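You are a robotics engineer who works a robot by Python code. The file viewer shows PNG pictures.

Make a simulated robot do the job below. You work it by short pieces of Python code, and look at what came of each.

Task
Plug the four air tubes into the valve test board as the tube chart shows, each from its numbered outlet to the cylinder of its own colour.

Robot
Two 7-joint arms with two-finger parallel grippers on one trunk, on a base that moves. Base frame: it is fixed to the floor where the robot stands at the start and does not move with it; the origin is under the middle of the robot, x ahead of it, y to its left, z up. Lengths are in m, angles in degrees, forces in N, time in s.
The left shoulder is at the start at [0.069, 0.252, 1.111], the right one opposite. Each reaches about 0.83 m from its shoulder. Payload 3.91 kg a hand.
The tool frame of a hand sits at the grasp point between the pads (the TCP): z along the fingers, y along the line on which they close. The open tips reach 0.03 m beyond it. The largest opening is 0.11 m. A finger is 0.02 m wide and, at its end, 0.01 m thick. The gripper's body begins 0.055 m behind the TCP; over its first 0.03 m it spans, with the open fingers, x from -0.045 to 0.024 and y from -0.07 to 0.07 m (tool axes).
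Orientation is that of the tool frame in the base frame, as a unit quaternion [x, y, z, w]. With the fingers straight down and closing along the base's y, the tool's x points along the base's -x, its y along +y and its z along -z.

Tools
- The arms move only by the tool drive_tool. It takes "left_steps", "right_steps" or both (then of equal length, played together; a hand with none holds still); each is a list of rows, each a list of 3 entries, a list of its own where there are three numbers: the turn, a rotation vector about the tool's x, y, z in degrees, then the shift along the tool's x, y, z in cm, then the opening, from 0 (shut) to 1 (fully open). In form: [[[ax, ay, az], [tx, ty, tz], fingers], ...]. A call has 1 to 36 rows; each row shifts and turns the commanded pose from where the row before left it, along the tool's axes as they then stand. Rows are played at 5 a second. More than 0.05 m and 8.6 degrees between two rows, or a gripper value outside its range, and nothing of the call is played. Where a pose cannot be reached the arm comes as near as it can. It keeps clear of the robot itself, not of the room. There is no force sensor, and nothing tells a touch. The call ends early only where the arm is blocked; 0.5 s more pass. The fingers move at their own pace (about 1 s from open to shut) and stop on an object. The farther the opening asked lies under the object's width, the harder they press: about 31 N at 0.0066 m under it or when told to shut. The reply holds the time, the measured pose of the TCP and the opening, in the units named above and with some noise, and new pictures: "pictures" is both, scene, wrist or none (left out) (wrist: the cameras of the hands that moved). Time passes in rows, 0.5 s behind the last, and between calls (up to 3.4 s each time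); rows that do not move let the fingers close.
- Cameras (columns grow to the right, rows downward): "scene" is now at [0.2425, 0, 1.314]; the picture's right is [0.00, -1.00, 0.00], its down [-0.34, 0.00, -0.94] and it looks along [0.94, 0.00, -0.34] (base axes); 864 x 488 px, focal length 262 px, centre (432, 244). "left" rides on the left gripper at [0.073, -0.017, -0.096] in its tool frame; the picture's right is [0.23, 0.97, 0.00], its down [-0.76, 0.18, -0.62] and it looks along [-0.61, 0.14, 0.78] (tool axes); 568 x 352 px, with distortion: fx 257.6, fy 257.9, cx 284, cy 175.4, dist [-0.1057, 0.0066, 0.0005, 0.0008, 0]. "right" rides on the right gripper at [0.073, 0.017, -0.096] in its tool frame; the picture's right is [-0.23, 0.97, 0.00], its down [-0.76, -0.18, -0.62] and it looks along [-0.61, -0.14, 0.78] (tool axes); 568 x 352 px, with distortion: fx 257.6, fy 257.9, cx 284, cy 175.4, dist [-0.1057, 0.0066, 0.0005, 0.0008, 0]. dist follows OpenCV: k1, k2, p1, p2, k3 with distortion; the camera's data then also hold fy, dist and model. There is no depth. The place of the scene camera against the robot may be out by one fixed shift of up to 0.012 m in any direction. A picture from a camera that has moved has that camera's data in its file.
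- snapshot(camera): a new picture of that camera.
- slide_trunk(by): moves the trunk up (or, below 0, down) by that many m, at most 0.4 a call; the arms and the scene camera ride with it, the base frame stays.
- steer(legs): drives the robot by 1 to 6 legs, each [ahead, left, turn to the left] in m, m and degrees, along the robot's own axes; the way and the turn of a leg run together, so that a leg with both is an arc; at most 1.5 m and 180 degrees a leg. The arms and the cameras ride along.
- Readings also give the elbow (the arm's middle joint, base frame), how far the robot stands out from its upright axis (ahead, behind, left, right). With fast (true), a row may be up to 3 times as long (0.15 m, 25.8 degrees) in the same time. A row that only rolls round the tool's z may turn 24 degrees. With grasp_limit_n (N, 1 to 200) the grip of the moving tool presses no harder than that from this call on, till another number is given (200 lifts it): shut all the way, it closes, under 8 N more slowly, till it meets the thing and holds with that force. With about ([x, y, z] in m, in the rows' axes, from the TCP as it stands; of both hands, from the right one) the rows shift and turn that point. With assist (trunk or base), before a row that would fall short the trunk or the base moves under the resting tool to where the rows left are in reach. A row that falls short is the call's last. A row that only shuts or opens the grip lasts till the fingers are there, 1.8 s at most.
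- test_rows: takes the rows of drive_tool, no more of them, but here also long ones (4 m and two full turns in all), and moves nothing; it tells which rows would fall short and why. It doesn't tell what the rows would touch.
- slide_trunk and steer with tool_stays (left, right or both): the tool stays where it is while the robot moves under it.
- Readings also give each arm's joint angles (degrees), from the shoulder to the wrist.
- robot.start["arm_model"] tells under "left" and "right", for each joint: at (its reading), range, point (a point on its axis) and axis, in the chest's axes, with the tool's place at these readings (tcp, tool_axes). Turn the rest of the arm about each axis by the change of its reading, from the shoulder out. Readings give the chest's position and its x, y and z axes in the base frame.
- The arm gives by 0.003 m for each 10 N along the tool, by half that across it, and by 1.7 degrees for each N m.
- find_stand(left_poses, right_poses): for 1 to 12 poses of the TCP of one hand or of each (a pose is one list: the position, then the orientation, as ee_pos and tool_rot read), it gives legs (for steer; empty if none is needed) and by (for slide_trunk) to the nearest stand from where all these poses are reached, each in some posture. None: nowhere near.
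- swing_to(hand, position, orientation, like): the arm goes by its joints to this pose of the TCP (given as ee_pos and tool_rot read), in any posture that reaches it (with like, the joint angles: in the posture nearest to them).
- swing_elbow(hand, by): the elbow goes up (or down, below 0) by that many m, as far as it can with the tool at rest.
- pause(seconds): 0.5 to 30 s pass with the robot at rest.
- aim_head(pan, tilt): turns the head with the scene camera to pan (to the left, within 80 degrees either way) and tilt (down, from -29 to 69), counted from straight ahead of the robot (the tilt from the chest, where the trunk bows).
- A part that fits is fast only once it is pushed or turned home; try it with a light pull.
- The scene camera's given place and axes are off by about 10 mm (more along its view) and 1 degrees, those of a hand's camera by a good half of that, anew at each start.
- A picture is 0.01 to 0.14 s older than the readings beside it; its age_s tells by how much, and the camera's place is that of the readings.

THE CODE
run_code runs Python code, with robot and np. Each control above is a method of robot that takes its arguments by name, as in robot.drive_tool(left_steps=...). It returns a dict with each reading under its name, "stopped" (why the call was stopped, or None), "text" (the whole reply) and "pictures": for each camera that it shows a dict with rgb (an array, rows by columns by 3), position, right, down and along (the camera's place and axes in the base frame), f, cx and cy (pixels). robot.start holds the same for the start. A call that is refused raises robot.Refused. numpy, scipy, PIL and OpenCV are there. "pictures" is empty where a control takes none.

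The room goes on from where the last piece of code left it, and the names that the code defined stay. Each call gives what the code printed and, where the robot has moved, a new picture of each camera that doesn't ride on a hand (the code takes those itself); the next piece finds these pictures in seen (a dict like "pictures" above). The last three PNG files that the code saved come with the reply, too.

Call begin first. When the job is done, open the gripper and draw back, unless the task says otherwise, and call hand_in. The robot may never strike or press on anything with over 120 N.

Request:
begin()

```text
The code runs in /workdir/runs/start0.
time: 0.0
left_ee_pos: [0.379, 0.3025, 1.3203]
left_tool_rot: [0.0, 1.0, 0.0, 0.0]
left_width: 0.1099
left_joint angles: [16.4, 140.0, 49.9, 86.4, 141.7, -112.7, 36.1]
left_elbow: [0.1466, 0.4466, 1.3686]
right_ee_pos: [0.3623, -0.0504, 1.3213]
right_tool_rot: [0.0, 1.0, 0.0, 0.0]
right_width: 0.1098
right_joint angles: [167.5, 15.1, -82.0, 78.4, -44.0, 115.2, -102.4]
right_elbow: [0.2819, -0.3097, 1.3576]
trunk travel left (down, up): [-0.375, 0.139]
robot x, y, heading: [-0.0006, -0.0008, 0.3]
stands out: [0.431, 0.3, 0.529, 0.38]
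chest position: [0.051, -0.0, 1.1209]
chest axes: [[0.8749, 0.0, -0.4843], [0.0, 1.0, 0.0], [0.4843, 0.0, 0.8749]]
head pan, tilt: [0.0, 20.1]
at 0 s; pictures: scene
```

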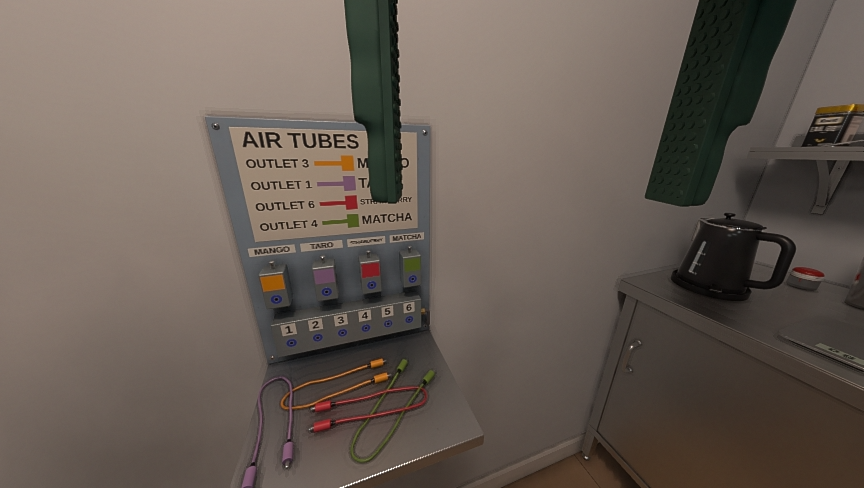

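```python
import json
from PIL import Image
s=robot.start
for k,v in s.items():
    if k!='pictures': print(k, v)
p=s['pictures']['scene']
print({k:v for k,v in p.items() if k!='rgb'})
im=Image.fromarray(p['rgb']).crop((190,100,510,488)).resize((1280,1552),Image.LANCZOS); im.save('a.png')
```

```text
stopped None
text time: 0.0
left_ee_pos: [0.379, 0.3025, 1.3203]
left_tool_rot: [0.0, 1.0, 0.0, 0.0]
left_width: 0.1099
left_joint angles: [16.4, 140.0, 49.9, 86.4, 141.7, -112.7, 36.1]
left_elbow: [0.1466, 0.4466, 1.3686]
right_ee_pos: [0.3623, -0.0504, 1.3213]
right_tool_rot: [0.0, 1.0, 0.0, 0.0]
right_width: 0.1098
right_joint angles: [167.5, 15.1, -82.0, 78.4, -44.0, 115.2, -102.4]
right_elbow: [0.2819, -0.3097, 1.3576]
trunk travel left (down, up): [-0.375, 0.139]
robot x, y, heading: [-0.0006, -0.0008, 0.3]
stands out: [0.431, 0.3, 0.529, 0.38]
chest position: [0.051, -0.0, 1.1209]
chest axes: [[0.8749, 0.0, -0.4843], [0.0, 1.0, 0.0], [0.4843, 0.0, 0.8749]]
head pan, tilt: [0.0, 20.1]
time 0.0
left_ee_pos [0.379, 0.3025, 1.3203]
left_tool_rot [0.0, 1.0, 0.0, 0.0]
left_width 0.1099
left_joint angles [16.4, 140.0, 49.9, 86.4, 141.7, -112.7, 36.1]
left_elbow [0.1466, 0.4466, 1.3686]
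right_ee_pos [0.3623, -0.0504, 1.3213]
right_tool_rot [0.0, 1.0, 0.0, 0.0]
right_width 0.1098
right_joint angles [167.5, 15.1, -82.0, 78.4, -44.0, 115.2, -102.4]
right_elbow [0.2819, -0.3097, 1.3576]
trunk travel left (down, up) [-0.375, 0.139]
robot x, y, heading [-0.0006, -0.0008, 0.3]
stands out [0.431, 0.3, 0.529, 0.38]
chest position [0.051, -0.0, 1.1209]
chest axes [[0.8749, 0.0, -0.4843], [0.0, 1.0, 0.0], [0.4843, 0.0, 0.8749]]
head pan, tilt [0.0, 20.1]
arm_model {'left': {'at': [16.38, 139.96, 49.91, 86.37, 141.74, -112.74, 36.13], 'range': [[-66.0, 170.0], [-23.0, 147.0], [-147.0, 147.0], [2.0, 144.0], [-164.0, 164.0], [-115.0, 115.0], [-172.0, 172.0]], 'point': [[0.02, 0.182, 0.0], [0.02, 0.252, 0.0], [-0.0016, 0.3162, 0.0733], [-0.0375, 0.4485, 0.2641], [0.0008, 0.4155, 0.3535], [0.0978, 0.3019, 0.4995], [0.1245, 0.3019, 0.4514]], 'axis': [[0.0, -1.0, 0.0], [0.9594, 0.0, 0.282], [0.2159, -0.6434, -0.7345], [0.8508, 0.493, -0.1818], [-0.4644, 0.5437, -0.699], [-0.5158, -0.8077, -0.2856], [-0.4844, 0.0001, 0.8748]], 'slides': [False, False, False, False, False, False, False], 'tcp': [0.1899, 0.3019, 0.3333], 'tool_axes': [[-0.8748, -0.0001, -0.4844], [0.0, 1.0, -0.0001], [0.4844, -0.0001, -0.8748]]}, 'right': {'at': [167.47, 15.05, -81.97, 78.37, -44.02, 115.16, -102.35], 'range': [[-66.0, 170.0], [-23.0, 147.0], [-147.0, 147.0], [2.0, 144.0], [-164.0, 164.0], [-115.0, 115.0], [-172.0, 172.0]], 'point': [[0.02, -0.182, 0.0], [0.02, -0.252, 0.0], [0.0409, -0.2779, 0.0941], [0.0873, -0.3098, 0.3222], [0.0903, -0.2362, 0.3939], [0.0827, -0.0515, 0.4912], [0.1093, -0.0515, 0.4431]], 'axis': [[0.0, -1.0, 0.0], [0.9762, 0.0, -0.2169], [0.2095, -0.2597, 0.9427], [-0.9745, -0.1349, 0.1794], [-0.0367, 0.8842, 0.4656], [-0.8546, 0.2137, -0.4732], [0.4844, 0.0, -0.8748]],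 'slides': [False, False, False, False, False, False, False], 'tcp': [0.1747, -0.0515, 0.325], 'tool_axes': [[-0.8748, -0.0002, -0.4844], [-0.0002, 1.0, -0.0001], [0.4844, 0.0, -0.8748]]}}
{'position': array([0.2425, 0.    , 1.314 ]), 'right': array([ 0., -1.,  0.]), 'down': array([-0.3429,  0.    , -0.9394]), 'along': array([ 0.9394,  0.    , -0.3429]), 'f': 261.7, 'cx': 432.0, 'cy': 244.0, 'age_s': 0.018}
at 0 s; pictures: a.png
```

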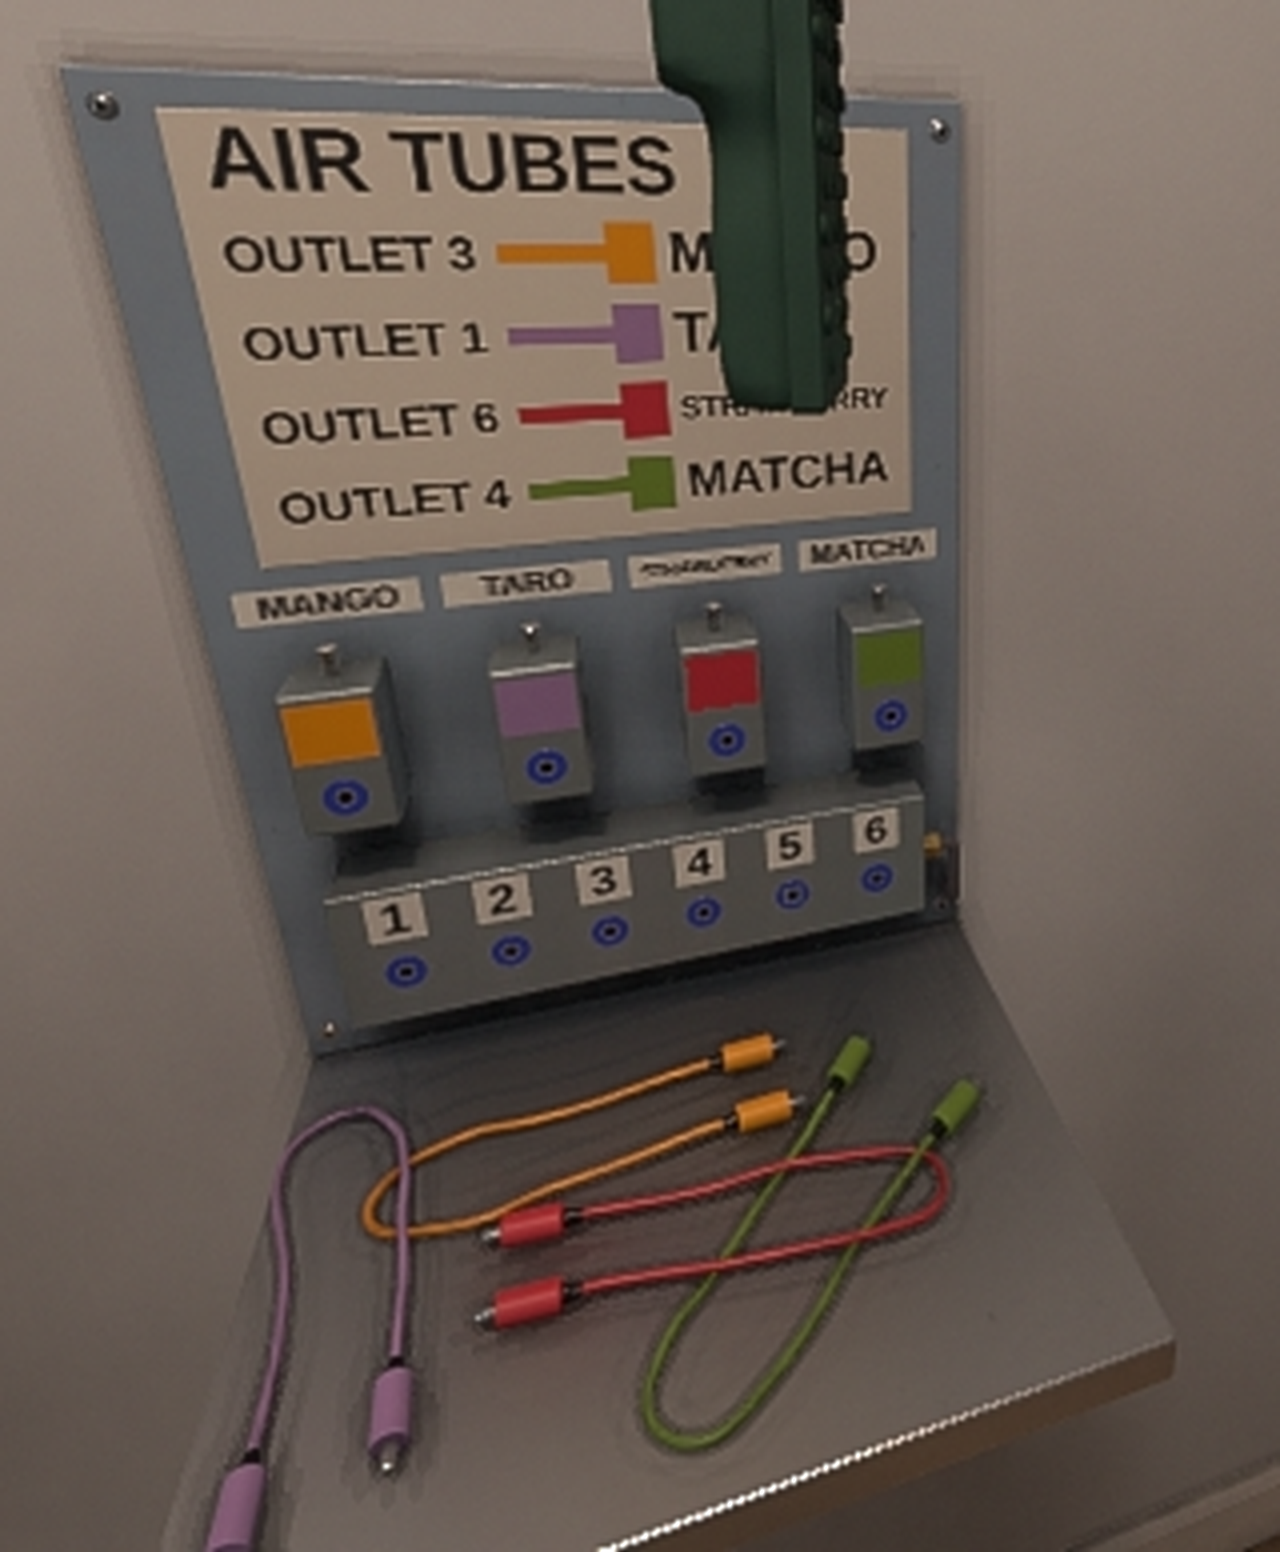

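```python
import cv2
from scipy.spatial.transform import Rotation as R
def save(p,name,scale=1,crop=None):
    im=Image.fromarray(p['rgb'])
    if crop: im=im.crop(crop)
    if scale!=1: im=im.resize((int(im.width*scale),int(im.height*scale)),Image.LANCZOS)
    im.save(name)
l=robot.snapshot(camera='left'); r=robot.snapshot(camera='right')
print(l['text']); print({k:v for k,v in l['pictures']['left'].items() if k!='rgb'})
save(l['pictures']['left'],'l.png',2); save(r['pictures']['right'],'r.png',2)
L0=l['pictures']['left'];R0=r['pictures']['right'];S0=s['pictures']['scene']
h=robot.aim_head(pan=15,tilt=45); print(h['text'])
S1=h['pictures']['scene']
```

```text
taken
{'position': array([0.3068, 0.2852, 1.4168]), 'right': array([-0.2279,  0.9737, -0.0011]), 'down': array([0.761 , 0.1788, 0.6237]), 'along': array([ 0.6074,  0.1414, -0.7817]), 'f': 257.6, 'cx': 284.0, 'cy': 175.4, 'fy': 257.9, 'dist': array([-0.1057,  0.0066,  0.0005,  0.0008,  0.    ]), 'model': 'radial', 'age_s': 0.028}
time: 1.0
left_ee_pos: [0.379, 0.3025, 1.3203]
left_tool_rot: [0.0, 1.0, 0.0, 0.0]
left_width: 0.1099
left_joint angles: [16.4, 140.0, 49.9, 86.4, 141.7, -112.7, 36.1]
left_elbow: [0.1451, 0.4484, 1.3674]
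right_ee_pos: [0.3623, -0.0504, 1.3213]
right_tool_rot: [0.0, 1.0, 0.0, 0.0]
right_width: 0.1098
right_joint angles: [167.5, 15.0, -82.0, 78.4, -44.0, 115.2, -102.4]
right_elbow: [0.2819, -0.3097, 1.3576]
trunk travel left (down, up): [-0.375, 0.139]
robot x, y, heading: [-0.0006, -0.0008, 0.3]
stands out: [0.431, 0.3, 0.529, 0.38]
chest position: [0.051, -0.0, 1.1209]
chest axes: [[0.8749, 0.0, -0.4843], [0.0, 1.0, 0.0], [0.4843, 0.0, 0.8749]]
head pan, tilt: [0.0, 20.1]
cut short: leg 1
at 1 s; pictures: scene, l.png, r.png
```

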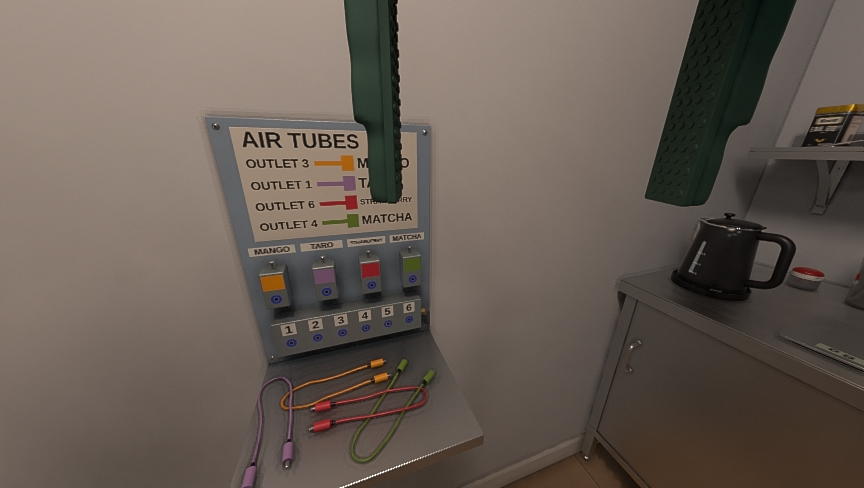

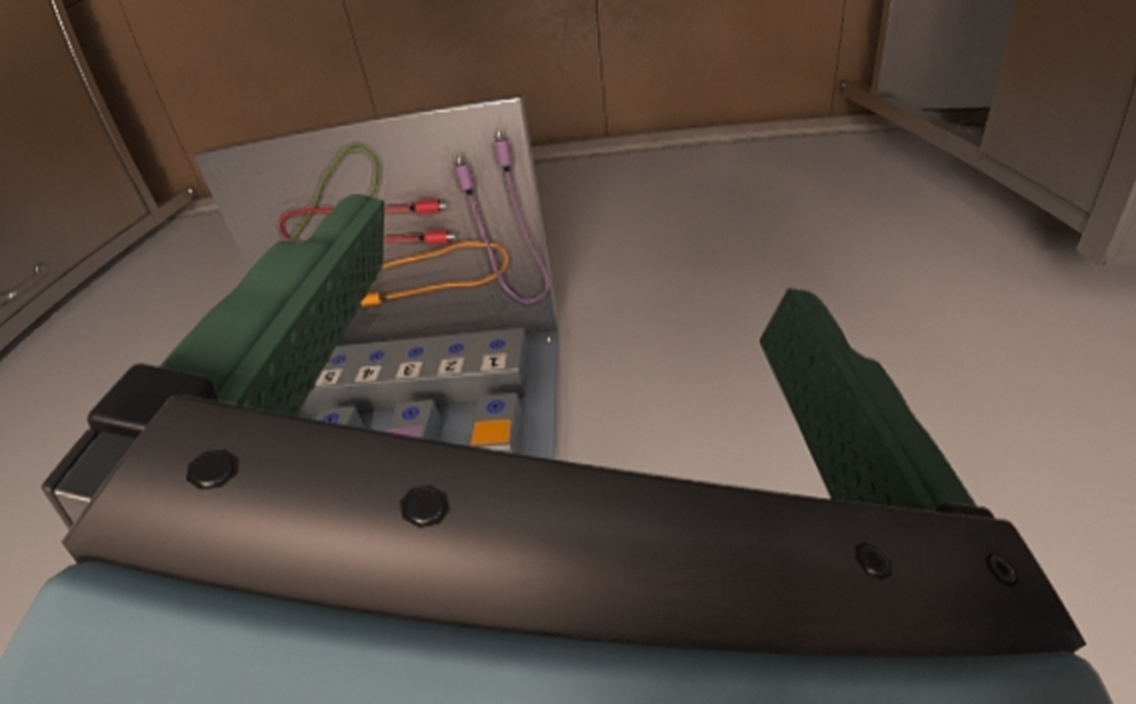

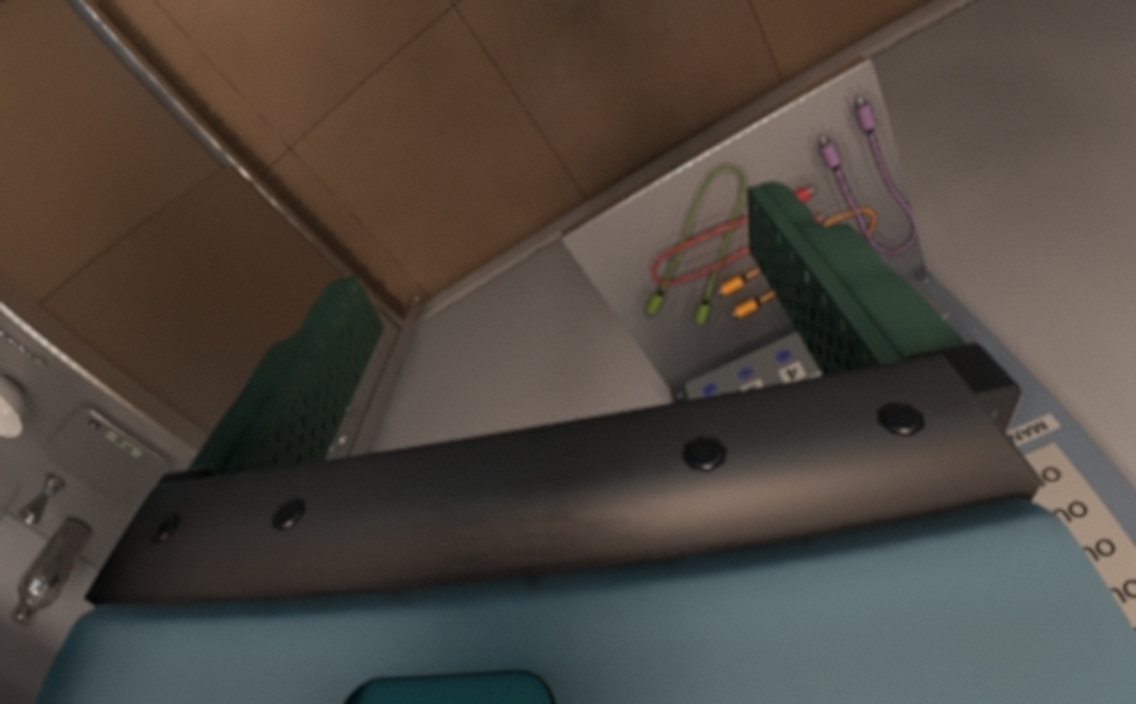

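```python
print(h['stopped'])
def ray(p,u,v):
    if 'dist' in p and p.get('dist') is not None:
        K=np.array([[p['f'],0,p['cx']],[0,p.get('fy',p['f']),p['cy']],[0,0,1]])
        xy=cv2.undistortPointsIter(np.array([[[u,v]]],float),K,np.array(p['dist'],float),None,None,(cv2.TERM_CRITERIA_COUNT|cv2.TERM_CRITERIA_EPS,50,1e-9))[0,0]
    else: xy=((u-p['cx'])/p['f'],(v-p['cy'])/p['f'])
    d=np.array(p['along'])+xy[0]*np.array(p['right'])+xy[1]*np.array(p['down'])
    return np.array(p['position']),d/np.linalg.norm(d)
def proj(p,X):
    X=np.atleast_2d(X)-np.array(p['position'])
    x=X@np.array(p['right']);y=X@np.array(p['down']);z=X@np.array(p['along'])
    x=x/z;y=y/z
    if p.get('dist') is not None:
        k1,k2,p1,p2,k3=p['dist'];r2=x*x+y*y
        rad=1+k1*r2+k2*r2*r2
        x,y=x*rad+2*p1*x*y+p2*(r2+2*x*x),y*rad+p1*(r2+2*y*y)+2*p2*x*y
    return np.stack([p['cx']+p['f']*x,p['cy']+p.get('fy',p['f'])*y],-1)
def tri(obs):
    A=np.zeros((3,3));b=np.zeros(3)
    for p,u,v in obs:
        o,d=ray(p,u,v);M=np.eye(3)-np.outer(d,d);A+=M;b+=M@o
    X=np.linalg.solve(A,b)
    return X,[np.round(proj(p,X)[0]-(u,v),1) for p,u,v in obs]
def onz(p,u,v,z):
    o,d=ray(p,u,v);return o+d*(z-o[2])/d[2]
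np.set_printoptions(precision=4,suppress=True,linewidth=150)
print('o1',tri([(S0,291.5,342.8),(L0,248.5,172)]))
print('o4',tri([(S0,365.8,328),(L0,188,177.5),(R0,391.5,178)]))
print('mango',tri([(S0,276.3,299.3),(L0,247.5,203.2)]))
print('FR',tri([(S0,483,436),(L0,98,77.5),(R0,281.5,118)]))
print('FL',tri([(L0,260.5,49),(R0,436,29.5)]))
print('purple2',tri([(S0,288,451),(L0,231.5,89),(R0,414.5,77)]))
```

```text
None
o1 (array([0.6832, 0.2892, 0.9387]), [array([ 1.1, -1.7]), array([ 0.8, -1.3])])
o4 (array([0.7427, 0.1441, 0.9263]), [array([ 3.6, -0.4]), array([ 0.7, -1.8]), array([3.3, 0.9])])
mango (array([0.68  , 0.2978, 1.0439]), [array([ 0.9, -1.4]), array([ 0.8, -1.3])])
FR (array([ 0.5626, -0.0982,  0.8402]), [array([ 4.5, -2.5]), array([ 1.3, -2.3]), array([2.7, 0.4])])
FL (array([0.4355, 0.2636, 0.828 ]), [array([ 0.3, -1.4]), array([0. , 1.4])])
purple2 (array([0.5213, 0.2173, 0.8618]), [array([ 7.6, -0.4]), array([ 0.4, -2.7]), array([5.5, 1.1])])
at 1 s; pictures: none, as the robot has not moved
```

```python
from scipy.optimize import least_squares
AM=s['arm_model']
def fk_chest(hand,q,pts=False):
    m=AM[hand]; Rm=np.eye(3); t=np.zeros(3); P=[]; AX=[]
    for i in range(7):
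        a=np.array(m['axis'][i]);a=a/np.linalg.norm(a);p=np.array(m['point'][i])
        P.append(Rm@p+t); AX.append(Rm@a)
        th=np.radians(q[i]-m['at'][i]);Kx=np.array([[0,-a[2],a[1]],[a[2],0,-a[0]],[-a[1],a[0],0]])
        Ri=np.eye(3)+np.sin(th)*Kx+(1-np.cos(th))*Kx@Kx
        t=Rm@(p-Ri@p)+t; Rm=Rm@Ri
    pos=Rm@np.array(m['tcp'])+t; Rt=Rm@np.array(m['tool_axes']).T
    return (pos,Rt,np.array(P),np.array(AX)) if pts else (pos,Rt)
def chest(st): return np.array(st['chest position']),np.array(st['chest axes']).T
def fk(hand,q,ch):
    p,Rt,P,AX=fk_chest(hand,q,True); return ch[0]+ch[1]@p,ch[1]@Rt,ch[0]+P@ch[1].T,AX@ch[1].T
print(fk('left',s['left_joint angles'],chest(s))[:3])
def ik(hand,pos,Rt,ch,q0,it=80,center=0.02):
    rg=np.array(AM[hand]['range']);q=np.array(q0,float);mid=rg.mean(1);half=(rg[:,1]-rg[:,0])/2
    for k in range(it):
        p,Rc,P,AX=fk(hand,q,ch)
        e=np.r_[pos-p,0.3*R.from_matrix(Rt@Rc.T).as_rotvec()]
        J=np.vstack([np.cross(AX,p-P).T,0.3*AX.T])
        Ji=J.T@np.linalg.inv(J@J.T+1e-4*np.eye(6))
        g=-((q-mid)/half)**5*center*5
        dq=Ji@e+(np.eye(7)-Ji@J)@g*(k<it-8)
        n=np.abs(dq).max()
        if n>0.3:dq*=0.3/n
        q=np.clip(q+np.degrees(dq),rg[:,0],rg[:,1])
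    p,Rc,P,AX=fk(hand,q,ch)
    err=np.linalg.norm(np.r_[pos-p,0.3*R.from_matrix(Rt@Rc.T).as_rotvec()])
    return q,err,np.minimum(q-rg[:,0],rg[:,1]-q).min(),P
def toolR(yaw,th):
    # plug heading yaw (deg), fingers pitched th below horizontal, camera behind
    c,sn=np.cos(np.radians(yaw)),np.sin(np.radians(yaw));f=np.array([c,sn,0]);up=np.array([0,0,1.]);t=np.radians(th)
    z=f*np.cos(t)-up*np.sin(t);x=-f*np.sin(t)-up*np.cos(t);return np.stack([x,np.cross(z,x),z],1)
print(toolR(0,90))
plugs={'p1':((248,478),(252,463)),'p2':((287,465),(289,440)),'r1':((311,409),(333,404)),'r2':((310,429.5),(333,423)),'o1':((386,361),(368,365.5)),'o2':((390,375),(372,380.5)),'g1':((406,359),(398,372)),'g2':((434,371),(424,383))}
for k,(a,b) in plugs.items():
    A=onz(S0,*a,0.845);B=onz(S0,*b,0.845);print(k,A,B,np.degrees(np.arctan2(*(A-B)[1::-1])),np.linalg.norm(A-B))
```

```text
(array([0.3786, 0.3017, 1.3205]), array([[-1.    ,  0.0005,  0.0011],
       [ 0.0005,  1.    ,  0.0011],
       [-0.0011,  0.0011, -1.    ]]), array([[0.0685, 0.182 , 1.1112],
       [0.0685, 0.252 , 1.1112],
       [0.0851, 0.3161, 1.1859],
       [0.146 , 0.4483, 1.3703],
       [0.2228, 0.4152, 1.4299],
       [0.3784, 0.3015, 1.5105],
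       [0.3785, 0.3016, 1.4555]]))
[[-1. -0.  0.]
 [-0.  1.  0.]
 [-0.  0. -1.]]
p1 [0.4934 0.2788 0.845 ] [0.5135 0.2857 0.845 ] -160.9636234423427 0.021294572395673984
p2 [0.5107 0.2287 0.845 ] [0.5484 0.2449 0.845 ] -156.7528965804011 0.04101342367544495
r1 [0.6052 0.2319 0.845 ] [0.6156 0.1934 0.845 ] 105.2013147686183 0.03984111298008243
r2 [0.5662 0.2167 0.845 ] [0.578 0.18  0.845] 107.71065389811432 0.038521981692383044
o1 [0.7258 0.1081 0.845 ] [0.7122 0.1472 0.845 ] -70.89038773114888 0.04145152244780342
o2 [0.6853 0.0926 0.845 ] [0.6708 0.1291 0.845 ] -68.27957959825433 0.03932909996585866
g1 [0.732  0.0617 0.845 ] [0.6936 0.0759 0.845 ] -20.39008462382444 0.04099308012885554
g2 [ 0.6964 -0.0045  0.845 ] [0.6644 0.017  0.845 ] -33.932418418735814 0.038546890355455145
at 1 s; pictures: none, as the robot has not moved
```

```python
rng=np.random.default_rng(0)
def best_ik(hand,pos,Rt,ch,n=8):
    rg=np.array(AM[hand]['range']);out=[]
    for i in range(n):
        q0=rng.uniform(rg[:,0]*0.7,rg[:,1]*0.7)
        q,e,m,P=ik(hand,pos,Rt,ch,q0,50)
        if e<1e-3: out.append((m,q,P))
    out.sort(key=lambda a:-a[0]);return out
H=19.5;n_=np.array([np.cos(np.radians(H)),np.sin(np.radians(H)),0]);l_=np.array([-n_[1],n_[0],0])
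C=np.array([0.733,0.168,0])
tg={}
for k,(a,b) in plugs.items():
    A=onz(S0,*a,0.845);B=onz(S0,*b,0.845);tg[k]=((A+B)/2,np.degrees(np.arctan2(*(A-B)[1::-1])))
tg['out1']=(C+l_*0.13-n_*0.02+[0,0,0.935],H);tg['out6']=(C-l_*0.13-n_*0.02+[0,0,0.935],H)
tg['cy1']=(C+l_*0.13-n_*0.02+[0,0,1.04],H);tg['cy4']=(C-l_*0.13-n_*0.02+[0,0,1.04],H)
import time
t0=time.time()
for d,dz in [(0.68,0),(0.6,0.0)]:
    b=C-n_*d;Rz=R.from_euler('z',H,degrees=True).as_matrix();c0=chest(s);ch=(b+Rz@c0[0]+[0,0,dz],Rz@c0[1])
    print(d,dz,b)
    for k,(p,yaw) in tg.items():
        Rt=toolR(yaw,57);row=[]
        for hand in('left','right'):
            o=best_ik(hand,p-0.022*Rt[:,2],Rt,ch,6)
            row.append((round(o[0][0]),np.round(o[0][1]).astype(int).tolist()) if o else None)
        print(k,row)
print(time.time()-t0)
```

```text
0.68 0 [ 0.092 -0.059  0.   ]
p1 [(12, [114, 26, -98, 70, -68, 103, 44]), None]
p2 [(9, [109, 19, -88, 64, 107, -106, -129]), None]
r1 [(13, [119, -2, -108, 60, -99, 102, -33]), (32, [97, 9, -71, 71, 81, -68, -31])]
r2 [(13, [122, 1, -110, 72, -93, 102, -22]), (37, [105, 14, -85, 82, 90, -59, -25])]
o1 [(28, [106, 5, -79, 44, 102, -68, -58]), None]
o2 [(34, [99, 12, -71, 66, -93, 69, 138]), None]
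g1 [(28, [97, 5, -72, 74, 50, -68, 26]), (8, [71, -14, -26, 78, -24, -107, 59])]
g2 [(20, [84, -3, -56, 78, 41, -78, 8]), (3, [62, -18, -17, 90, -41, -112, 57])]
out1 [(20, [94, 22, -54, 91, 38, -95, 49]), (7, [117, -16, -85, 47, 55, -78, 66])]
out6 [(7, [121, -16, -94, 47, -116, 74, -112]), (42, [121, 29, -93, 91, -118, 73, -113])]
cy1 [(25, [145, 26, -110, 88, 84, -67, 64]), (5, [130, -18, -86, 42, -112, 81, -119])]
cy4 [(5, [132, -18, -92, 42, -106, 79, -119]), (15, [109, 22, -56, 88, 49, -100, 50])]
0.6 0.0 [ 0.1674 -0.0323  0.    ]
p1 [(24, [122, 34, -110, 94, -61, 91, 54]), None]
p2 [(31, [126, 26, -116, 89, -53, 84, 56]), (2, [105, -21, -81, 38, -81, 107, 58])]
r1 [(21, [129, 1, -119, 84, -84, 94, -16]), (40, [105, 17, -88, 93, 83, -57, -12])]
r2 [(15, [126, 4, -113, 92, -87, 100, -6]), (42, [101, 19, -84, 101, 78, -61, -8])]
o1 [(27, [82, 7, -44, 76, 64, -88, -43]), (2, [109, -11, -89, 46, 63, -113, 145])]
o2 [(21, [74, 6, -39, 90, -123, 94, 145]), None]
g1 [(21, [72, -2, -48, 94, 24, -91, 17]), (2, [57, -18, -26, 98, -37, -113, 50])]
g2 [(30, [104, 7, -88, 96, -125, 65, -140]), (0, [48, -23, -20, 108, -52, -115, 49])]
out1 [(16, [96, 30, -62, 111, 44, -99, 64]), (14, [117, -9, -87, 73, 55, -88, 82])]
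out6 [(13, [109, -10, -77, 73, 44, -94, 76]), None]
cy1 [(31, [139, 34, -96, 107, -104, 81, -105]), (13, [130, -10, -85, 69, 67, -90, 78])]
cy4 [(13, [134, -10, -90, 69, -107, 86, -100]), (25, [128, 34, -82, 107, 69, -90, 72])]
8.088525295257568
at 1 s; pictures: none, as the robot has not moved
```

```python
for nm,(p,u,v) in {'counter leg':(S0,585,459),'counter base':(S0,620,488),'left cab':(L0,421,44),'wallfloor':(S0,470,490)}.items():
    X=onz(p,u,v,0);print(nm,X,(X-C)@n_,(X-C)@l_)
b=C-n_*0.63-l_*0.05;print(b)
# arc leg: chord direction is half the turn
hh=np.radians(0.3);d=b[:2]-np.array([-0.0006,-0.0008])
o=robot.steer(legs=[[0,0,19.2],[float(d@n_[:2]),float(d@l_[:2]),0]]);print(o['text'])
```

```text
counter leg [ 1.0178 -0.6892 -0.    ] -0.017667477582807317 -0.9030918301531159
counter base [ 0.9106 -0.7745  0.    ] -0.1471901796241408 -0.947743136427089
left cab [0.3883 1.0381 0.    ] -0.03447332877399469 0.9352531531900727
wallfloor [ 0.9039 -0.1556  0.    ] 0.05306072926635829 -0.36211665664383386
[ 0.1558 -0.0894  0.    ]
time: 4.3
left_ee_pos: [0.4132, 0.3241, 1.3211]
left_tool_rot: [-0.168, 0.986, 0.0, 0.0]
left_width: 0.1099
left_joint angles: [16.4, 140.0, 49.9, 86.4, 141.7, -112.7, 36.1]
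left_elbow: [0.1459, 0.3849, 1.3669]
right_ee_pos: [0.515, -0.0162, 1.3205]
right_tool_rot: [-0.168, 0.986, 0.0, 0.0]
right_width: 0.1098
right_joint angles: [167.5, 15.0, -82.0, 78.4, -44.0, 115.2, -102.4]
right_elbow: [0.5256, -0.2827, 1.3592]
trunk travel left (down, up): [-0.375, 0.139]
robot x, y, heading: [0.1575, -0.0858, 19.3]
stands out: [0.431, 0.299, 0.529, 0.38]
chest position: [0.2048, -0.0695, 1.1211]
chest axes: [[0.8254, 0.2896, -0.4846], [-0.3309, 0.9437, 0.0003], [0.4574, 0.1601, 0.8747]]
head pan, tilt: [0.0, 20.1]
at 4 s; pictures: scene
```

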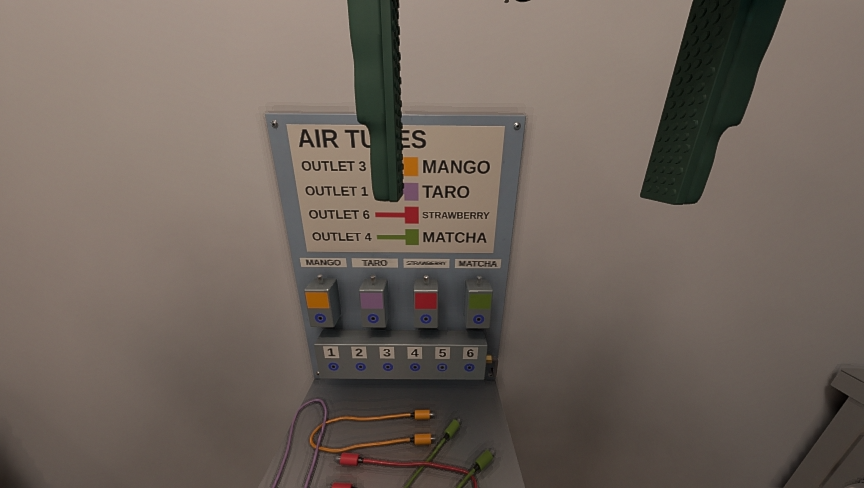

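```python
ST=o
def B(x,y,z): return C+x*n_+y*l_+np.array([0,0,z])
def toB(X): X=np.array(X)-C; return np.stack([X@n_,X@l_,X[...,2]],-1)
def pose(hand,st=None):
    st=st or ST; return np.array(st[hand+'_ee_pos']),R.from_quat(st[hand+'_tool_rot']).as_matrix()
GR={'left':1.0,'right':1.0}
def mkrows(p0,R0_,wps,g,step=0.03,ang=7):
    rows=[]
    for wp in wps:
        p1,R1=wp[0],wp[1]
        rv=R.from_matrix(R0_.T@R1).as_rotvec();n=max(1,int(np.ceil(max(np.linalg.norm(p1-p0)/step,np.degrees(np.linalg.norm(rv))/ang))))
        Rc=R0_.copy()
        for i in range(n):
            rows.append([np.degrees(rv/n).tolist(),(Rc.T@(p1-p0)/n*100).tolist(),float(g)])
            Rc=Rc@R.from_rotvec(rv/n).as_matrix()
        p0,R0_=p1,R1
    return rows
def upd(o):
    global ST
    if 'left_ee_pos' in o: ST=o
    return o
def brief(hand):
    p,Rt=pose(hand);print(hand,'B',toB(p),'w',ST[hand+'_width'],'q',ST[hand+'_joint angles'],'t',ST['time'])
def go(hand,wps,g=None,step=0.03,ang=7,hold=0,quiet=False,**kw):
    if g is not None: GR[hand]=g
    p0,R0_=pose(hand);rows=mkrows(p0,R0_,wps,GR[hand],step,ang)+[[[0,0,0],[0,0,0],float(GR[hand])]]*hold
    for i in range(0,len(rows),36):
        o=upd(robot.drive_tool(**{hand+'_steps':rows[i:i+36]},**kw))
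        extra=[ln for ln in o['text'].split('\n') if ln.split(':')[0] not in s]
        if o['stopped'] or extra:
            print('STOP?',o['stopped'],extra)
            if o['stopped']: break
    p,Rt=pose(hand)
    if not quiet:
        print(' err mm',np.round(1000*(toB(p)-toB(wps[-1][0])),1),'deg',round(np.degrees(R.from_matrix(Rt.T@wps[-1][1]).magnitude()),2),end=' ');brief(hand)
    return o
def test(hand,wps,step=0.03,ang=7):
    p0,R0_=pose(hand);rows=mkrows(p0,R0_,wps,GR[hand],step,ang)
    if len(rows)>36: rows=mkrows(p0,R0_,wps,GR[hand],0.1,20)
    o=robot.test_rows(**{hand+'_steps':rows});print(o['text']);return o
def TR(yaw,th): return toolR(H+yaw,th)
print(toB(pose('left')[0]),toB(pose('right')[0]))
test('right',[(B(-0.27,-0.30,1.28),TR(0,90)),(B(-0.22,-0.28,1.1),TR(25,60))])
test('left',[(B(-0.22,0.15,1.15),TR(0,65)),(B(-0.15,0.05,1.03),TR(0,57))])
```

```text
[-0.2493  0.2539  1.3211] [-0.267  -0.1009  1.3205]
right hand would fall short: row 6, 7 (row 6: joint 1, 6 at its end (1 is at the shoulder); short by 0.029 m and 0.0 degrees; another posture of the arm reaches the last pose; with assist the robot looks for a place from which the rows are in reach)
left hand would fall short: row 13 (row 13: joint 2 at its end (1 is at the shoulder); short by 0.005 m and 0.0 degrees; another posture of the arm reaches the last pose; with assist the robot looks for a place from which the rows are in reach)
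at 4 s; pictures: scene
```

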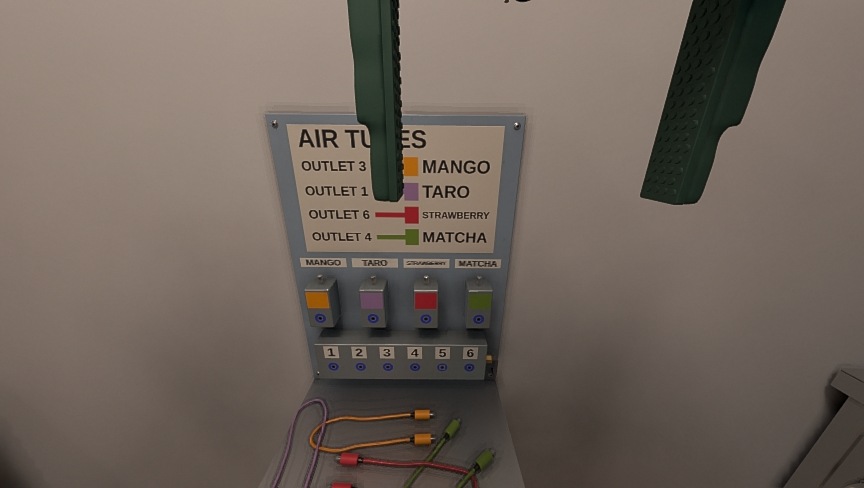

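```python
def quat(Rt): return R.from_matrix(Rt).as_quat().tolist()
def showik(hand,p,Rt,n=12):
    o=best_ik(hand,p,Rt,chest(ST),n)
    for m,q,P in o: print(round(m),np.round(q).astype(int),'elbow',toB(P[3]))
    return o
print('R');oR=showik('right',B(-0.25,-0.33,1.15),TR(20,70))
print('L');oL=showik('left',B(-0.22,0.15,1.15),TR(0,65))
```

```text
R
16 [ -4 112  72 128 115 -90  40] elbow [-0.4712 -0.598   1.2324]
16 [ 20 118  43 128 121 -78  34] elbow [-0.5113 -0.5826  1.2822]
14 [ 144   68  -72  128  110 -101   45] elbow [-0.4292 -0.5982  1.1841]
11 [ 138   67  -65  128  -71  104 -134] elbow [-0.4199 -0.5963  1.174 ]
11 [ 137   67  -64  128  -71  104 -134] elbow [-0.418  -0.5958  1.1719]
10 [ 134   66  -60  128  109 -105   46] elbow [-0.4129 -0.5944  1.1664]
9 [ 133   66  -59  128  -71  106 -134] elbow [-0.4115 -0.5939  1.1648]
9 [ 133   66  -58  128  109 -106   47] elbow [-0.4108 -0.5937  1.1641]
9 [ 132   66  -58  128  109 -106   47] elbow [-0.41   -0.5935  1.1633]
9 [ 132   66  -58  128  109 -106   47] elbow [-0.4096 -0.5933  1.1628]
L
16 [ -4 131  70 127 109 -81  74] elbow [-0.4174  0.4351  1.3074]
13 [ 145   50  -75  127  -80  102 -101] elbow [-0.3486  0.4384  1.224 ]
12 [ 144   49  -74  127  100 -103   79] elbow [-0.3453  0.4376  1.2196]
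at 4 s; pictures: none, as the robot has not moved
```

```python
def simswing(hand,q1,n=8):
    q0=np.array(ST[hand+'_joint angles'])
    for a in np.linspace(0,1,n+1):
        p,Rt,P,_=fk(hand,q0+(np.array(q1)-q0)*a,chest(ST));print(round(a,2),'tcp',toB(p),'wrist',toB(P[5]),'elbow',toB(P[3]))
qR,_,_,_=ik('right',B(-0.22,-0.33,1.15),TR(20,70),chest(ST),[138,67,-65,128,-71,104,-134]);print(qR)
simswing('right',qR)
qL,_,_,_=ik('left',B(-0.2,0.17,1.15),TR(0,65),chest(ST),[144,49,-74,127,100,-103,79]);print(qL)
simswing('left',qL)
```

```text
[ 137.721    64.7142  -67.5471  123.2136  -73.9633  102.6639 -137.5769]
0.0 tcp [-0.2673 -0.0999  1.3205] wrist [-0.2673 -0.0996  1.5105] elbow [-0.3457 -0.3579  1.3607]
0.12 tcp [-0.2502 -0.131   1.3045] wrist [-0.2546 -0.1382  1.4943] elbow [-0.3366 -0.3933  1.3411]
0.25 tcp [-0.2359 -0.1618  1.286 ] wrist [-0.2458 -0.1758  1.4752] elbow [-0.3319 -0.4277  1.3188]
0.38 tcp [-0.2245 -0.1922  1.2654] wrist [-0.2412 -0.212   1.4536] elbow [-0.3321 -0.4605  1.2947]
0.5 tcp [-0.2165 -0.2218  1.2433] wrist [-0.2409 -0.2461  1.4301] elbow [-0.3372 -0.4915  1.2696]
0.62 tcp [-0.212  -0.2507  1.2202] wrist [-0.2449 -0.2776  1.4053] elbow [-0.3475 -0.5202  1.2443]
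0.75 tcp [-0.211  -0.2784  1.1966] wrist [-0.2531 -0.3061  1.3797] elbow [-0.3627 -0.5462  1.2197]
0.88 tcp [-0.2137 -0.305   1.173 ] wrist [-0.2653 -0.3311  1.354 ] elbow [-0.3825 -0.5694  1.1966]
1.0 tcp [-0.22 -0.33  1.15] wrist [-0.281  -0.3522  1.3285] elbow [-0.4067 -0.5893  1.1758]
[ 144.2753   52.2902  -76.175   124.6804   98.2357 -101.4742   73.4031]
0.0 tcp [-0.2485  0.2531  1.3207] wrist [-0.2487  0.2528  1.5107] elbow [-0.4807  0.4004  1.3706]
0.12 tcp [-0.2808  0.3519  1.3104] wrist [-0.3014  0.361   1.4991] elbow [-0.5465  0.4522  1.3353]
0.25 tcp [-0.3045  0.4203  1.2684] wrist [-0.338   0.4452  1.4538] elbow [-0.5859  0.4936  1.2766]
0.38 tcp [-0.3036  0.4475  1.2111] wrist [-0.3437  0.4906  1.3917] elbow [-0.5909  0.5222  1.2098]
0.5 tcp [-0.278   0.432   1.1607] wrist [-0.3193  0.4895  1.337 ] elbow [-0.5621  0.536   1.1524]
0.62 tcp [-0.2412  0.381   1.1328] wrist [-0.2817  0.4435  1.3076] elbow [-0.5086  0.5347  1.1195]
0.75 tcp [-0.211   0.3089  1.1287] wrist [-0.2543  0.363   1.3056] elbow [-0.4453  0.5186  1.1199]
0.88 tcp [-0.1977  0.233   1.1384] wrist [-0.2536  0.2653  1.3171] elbow [-0.3896  0.4893  1.1542]
1.0 tcp [-0.2   0.17  1.15] wrist [-0.2804  0.17    1.3222] elbow [-0.3562  0.4492  1.2148]
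at 4 s; pictures: none, as the robot has not moved
```

```python
o=upd(robot.swing_to(hand='right',position=B(-0.22,-0.33,1.15).tolist(),orientation=quat(TR(20,70)),like=qR.tolist()));print(o['stopped']);brief('right')
o=upd(robot.swing_to(hand='left',position=B(-0.2,0.17,1.15).tolist(),orientation=quat(TR(0,65)),like=qL.tolist()));print(o['stopped']);brief('left')
o=upd(robot.aim_head(pan=5,tilt=48));print(o['text'])
S2=o['pictures']['scene']
L1=robot.snapshot(camera='left')['pictures']['left'];save(L1,'l.png',2)
```

```text
None
right B [-0.221  -0.3305  1.1492] w 0.1098 q [144.5, 65.7, -75.8, 123.3, -72.7, 99.4, -138.6] t 6.9
None
left B [-0.1998  0.1691  1.1498] w 0.1099 q [141.8, 51.9, -73.1, 124.4, 97.6, -103.2, 73.4] t 12.3
time: 13.6
left_ee_pos: [0.4882, 0.2606, 1.15]
left_tool_rot: [-0.165, 0.962, 0.034, 0.214]
left_width: 0.1099
left_joint angles: [141.8, 51.9, -73.1, 124.4, 97.6, -103.2, 73.4]
left_elbow: [0.2518, 0.4752, 1.2056]
right_ee_pos: [0.635, -0.2171, 1.1494]
right_tool_rot: [-0.333, 0.927, 0.058, 0.163]
right_width: 0.1098
right_joint angles: [145.6, 65.6, -76.6, 123.0, -72.4, 99.3, -138.7]
right_elbow: [0.5377, -0.5285, 1.1881]
trunk travel left (down, up): [-0.375, 0.139]
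robot x, y, heading: [0.1577, -0.0859, 19.3]
stands out: [0.45, 0.3, 0.567, 0.613]
chest position: [0.2057, -0.0705, 1.1197]
chest axes: [[0.8252, 0.2894, -0.4851], [-0.331, 0.9436, 0.0], [0.4578, 0.1606, 0.8744]]
head pan, tilt: [5.0, 48.0]
at 14 s; pictures: scene, l.png
```

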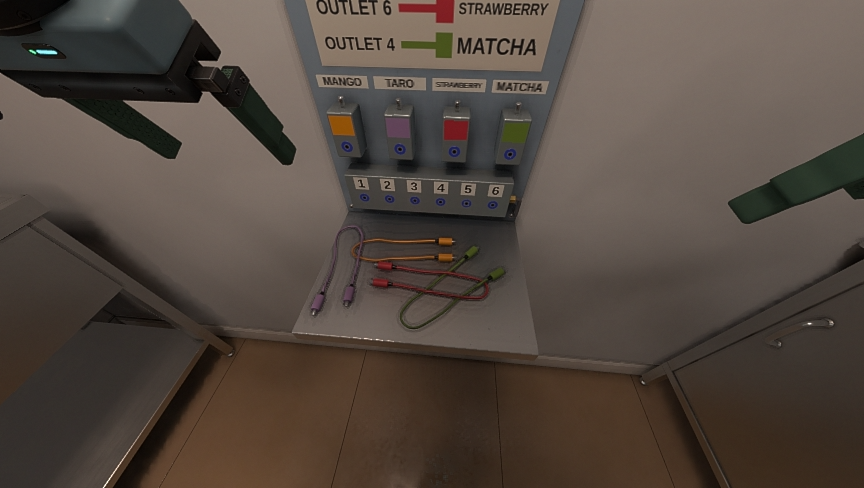

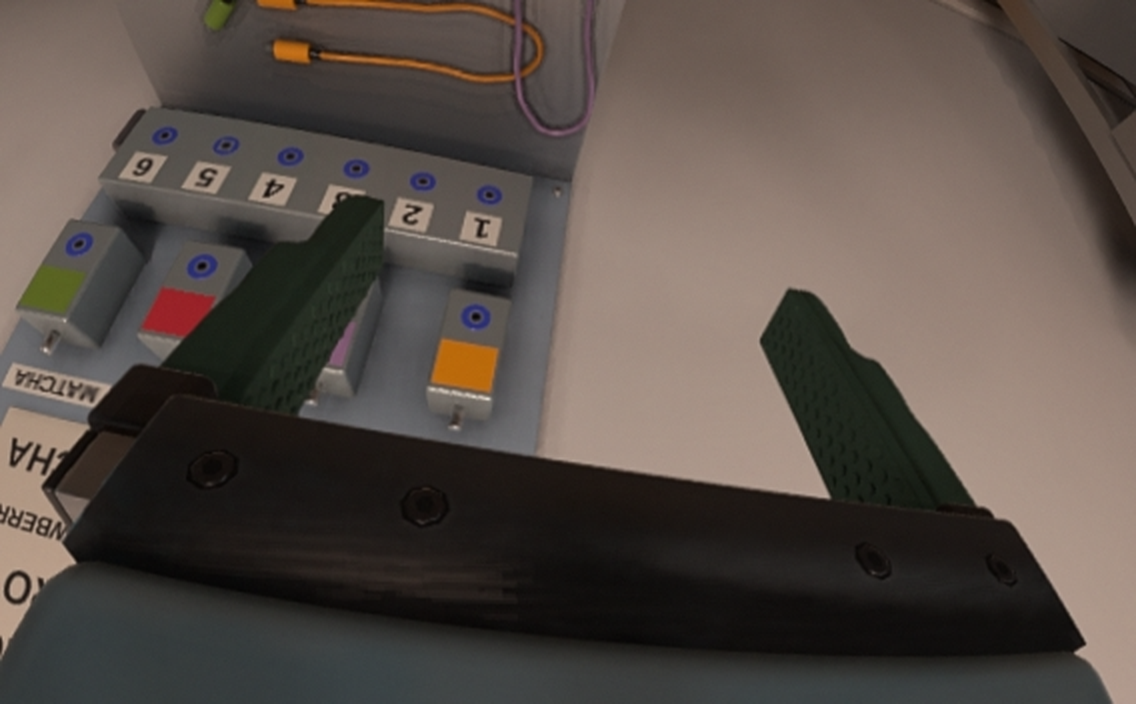

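```python
def snap(cam):
    o=robot.snapshot(camera=cam);p=o['pictures'][cam];p=dict(p);p['cam']=cam
    if cam!='scene': p['tcp']=pose(cam)
    return p
def roll(Rt,a,yaw=0):
    f=R.from_euler('z',H+yaw,degrees=True).apply([1,0,0]);return R.from_rotvec(np.radians(a)*f).as_matrix()@Rt
CAL=[]
poses=[(B(-0.13,0.06,1.06),TR(0,57)),(B(-0.10,-0.03,1.02),TR(-20,50)),(B(-0.09,0.10,1.0),TR(-30,55)),(B(-0.08,0.03,0.98),TR(0,45))]
for p_,R_ in poses:
    o=go('left',[(p_,R_)],hold=2)
    CAL.append(snap('left'))
def mosaic(ps,name,cols=2,scale=1,rot=True):
    ims=[np.ascontiguousarray(p['rgb'][::-1,::-1] if rot else p['rgb']) for p in ps]
    while len(ims)%cols: ims.append(np.zeros_like(ims[0]))
    m=np.vstack([np.hstack(ims[i:i+cols]) for i in range(0,len(ims),cols)])
    im=Image.fromarray(m);im.resize((int(im.width*scale),int(im.height*scale)),Image.LANCZOS).save(name)
mosaic(CAL,'m.png',2,1.4)
```

```text
STOP? None ["left joints allow a turn about the tool's z of: [260.0, -90.0]"]
 err mm [-0.8  0.1  0. ] deg 0.46 left B [-0.1308  0.0601  1.06  ] w 0.1099 q [133.5, 33.8, -84.8, 120.0, 73.7, -93.4, 85.1] t 15.7
STOP? None ["left joints allow a turn about the tool's z of: [260.0, -140.0]"]
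 err mm [ 2.   1.8 -0.8] deg 0.32 left B [-0.098  -0.0282  1.0192] w 0.1099 q [126.0, 25.4, -88.0, 114.3, 59.8, -78.5, 72.8] t 17.3
STOP? None ["left joints allow a turn about the tool's z of: [220.0, -130.0]"]
 err mm [-1.7 -0.7 -0.2] deg 0.6 left B [-0.0917  0.0993  0.9998] w 0.1099 q [122.4, 48.7, -87.1, 118.5, 71.7, -67.2, 44.0] t 18.9
STOP? None ["left joints allow a turn about the tool's z of: [300.0, -160.0]"]
 err mm [ 0.6 -0.7 -0.7] deg 0.47 left B [-0.0794  0.0293  0.9793] w 0.1099 q [119.8, 28.4, -91.4, 116.7, 45.2, -88.4, 90.0] t 20.8
at 21 s; pictures: scene, m.png
```

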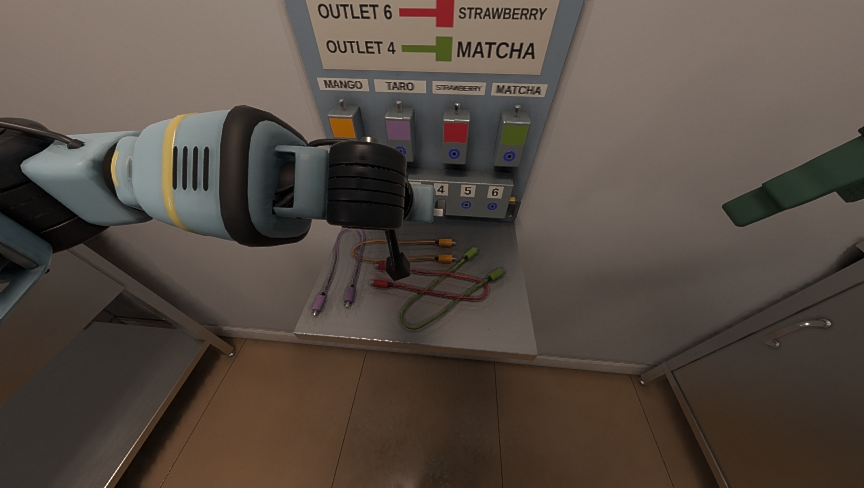

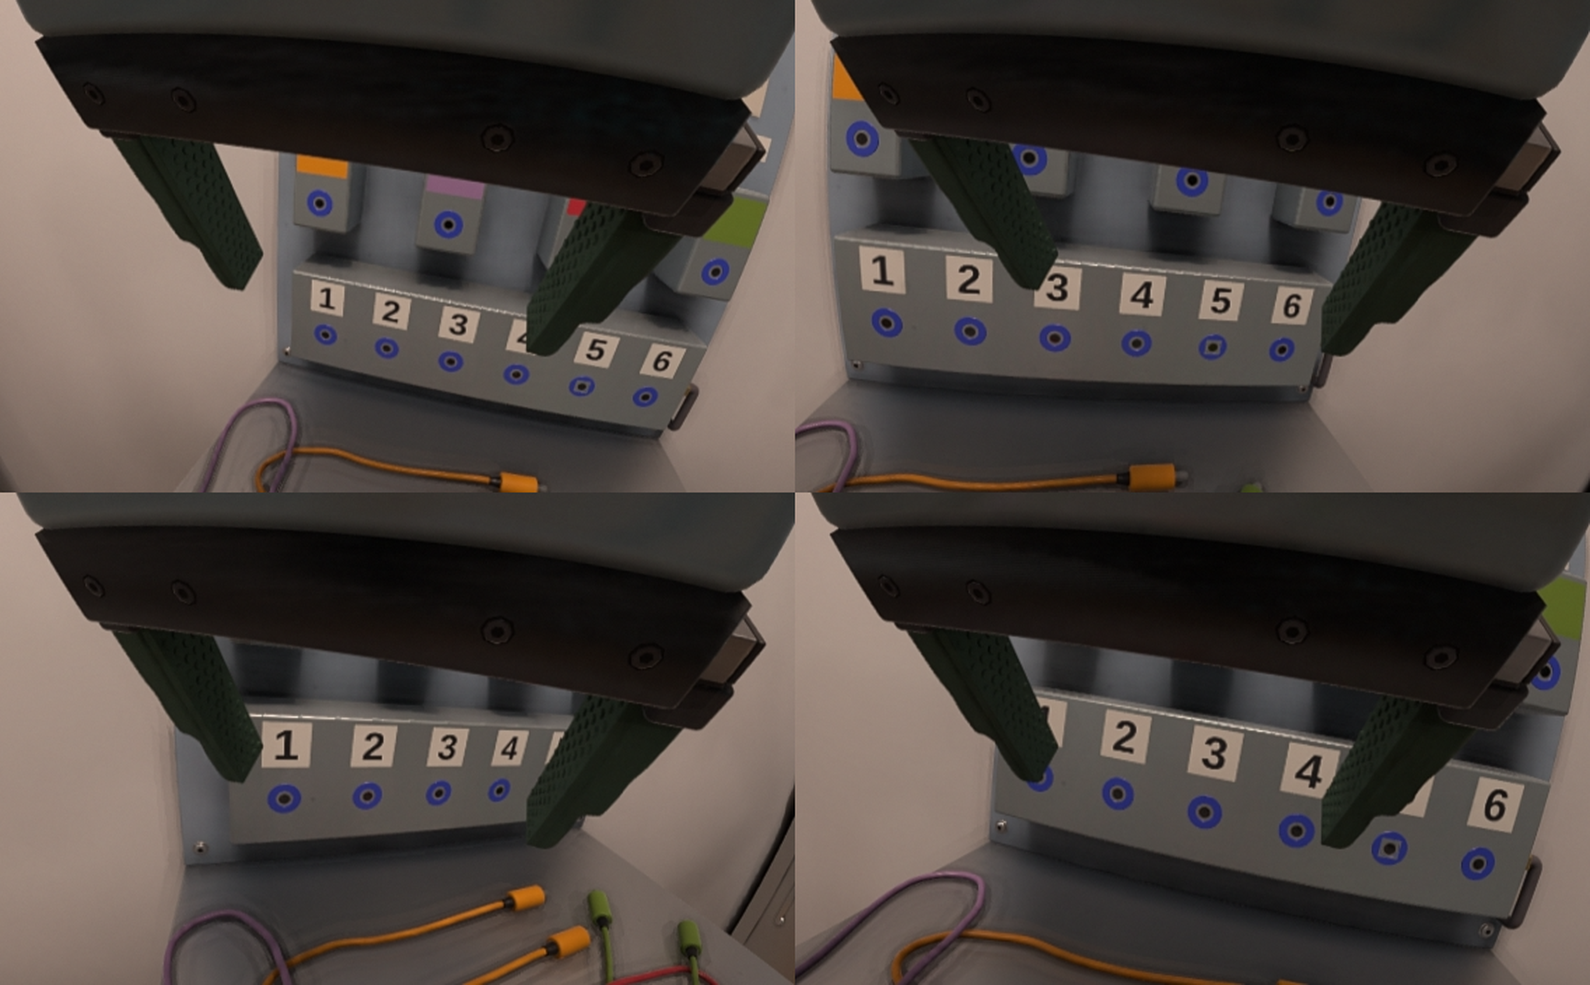

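```python
def go(hand,wps,g=None,step=0.03,ang=7,hold=0,quiet=False,frm=None,**kw):
    if g is not None: GR[hand]=g
    p0,R0_=frm if frm is not None else pose(hand)
    rows=mkrows(p0,R0_,wps,GR[hand],step,ang)+[[[0,0,0],[0,0,0],float(GR[hand])]]*hold
    for i in range(0,len(rows),36):
        o=upd(robot.drive_tool(**{hand+'_steps':rows[i:i+36]},**kw))
        extra=[ln for ln in o['text'].split('\n') if ln.split(':')[0] not in s and 'joints allow' not in ln]
        if o['stopped'] or extra:
            print('STOP?',o['stopped'],extra)
            if o['stopped']: break
    p,Rt=pose(hand)
    if not quiet:
        print(' err mm',np.round(1000*(toB(p)-toB(wps[-1][0])),1),'deg',np.round(np.degrees(R.from_matrix(Rt@wps[-1][1].T).as_rotvec()),2),end=' ');brief(hand)
    return o
for i in range(3):
    o=upd(robot.drive_tool(left_steps=[[[0,0,0],[0,0,0],1]]*2));brief('left');print(ST['left_tool_rot'])
o=upd(robot.pause(seconds=2));brief('left')
poses=[(B(-0.07,0.03,0.99),roll(TR(0,52),20)),(B(-0.08,-0.02,1.01),roll(TR(-5,55),-18)),(B(-0.10,0.04,1.08),TR(10,45)),(B(-0.06,0.07,1.06),TR(-10,55)),(B(-0.06,-0.06,1.05),TR(-15,50)),(B(-0.12,0.02,1.03),TR(-10,72))]
for p_,R_ in poses:
    o=go('left',[(p_,R_)],hold=3)
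    CAL.append(snap('left'))
mosaic(CAL[4:],'m.png',2,1.4)
```

```text
left B [-0.0793  0.0294  0.9793] w 0.1099 q [119.8, 28.4, -91.4, 116.7, 45.2, -88.4, 90.0] t 21.3
[-0.159, 0.909, 0.067, 0.379]
left B [-0.0793  0.0295  0.9793] w 0.1099 q [119.8, 28.4, -91.4, 116.7, 45.2, -88.4, 90.0] t 21.8
[-0.159, 0.909, 0.067, 0.379]
left B [-0.0793  0.0295  0.9793] w 0.1099 q [119.8, 28.4, -91.4, 116.7, 45.2, -88.4, 90.0] t 22.3
[-0.159, 0.909, 0.067, 0.379]
left B [-0.0793  0.0294  0.9793] w 0.1099 q [119.8, 28.4, -91.4, 116.7, 45.2, -88.4, 90.0] t 24.3
 err mm [0.9 0.2 1. ] deg [ 0.17  0.13 -0.29] left B [-0.0691  0.0302  0.991 ] w 0.1099 q [126.4, 19.0, -95.1, 105.4, 56.4, -99.6, 76.7] t 25.8
 err mm [ 0.  -0.7 -0.5] deg [-0.3  -0.12  0.31] left B [-0.08   -0.0207  1.0095] w 0.1099 q [115.4, 28.5, -79.6, 112.0, 57.5, -76.3, 85.9] t 27.7
 err mm [0.2 0.6 3. ] deg [ 0.14 -0.08 -0.1 ] left B [-0.0998  0.0406  1.083 ] w 0.1099 q [129.9, 26.0, -83.0, 115.8, 59.0, -102.5, 93.5] t 29.2
 err mm [-0.3  0.  -3. ] deg [-0.11  0.08 -0.03] left B [-0.0603  0.07    1.057 ] w 0.1099 q [125.3, 35.5, -80.5, 108.9, 68.3, -85.1, 63.2] t 30.7
 err mm [0.3 1.9 0.9] deg [-0.17  0.33 -0.04] left B [-0.0597 -0.0581  1.0509] w 0.1099 q [124.9, 17.4, -83.2, 100.7, 60.6, -82.8, 69.3] t 32.5
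 err mm [-2.1 -2.2 -1.8] deg [ 0.24 -0.11  0.06] left B [-0.1221  0.0178  1.0282] w 0.1099 q [124.9, 26.0, -80.1, 107.0, 81.6, -94.7, 70.2] t 34.0
at 34 s; pictures: scene, m.png
```

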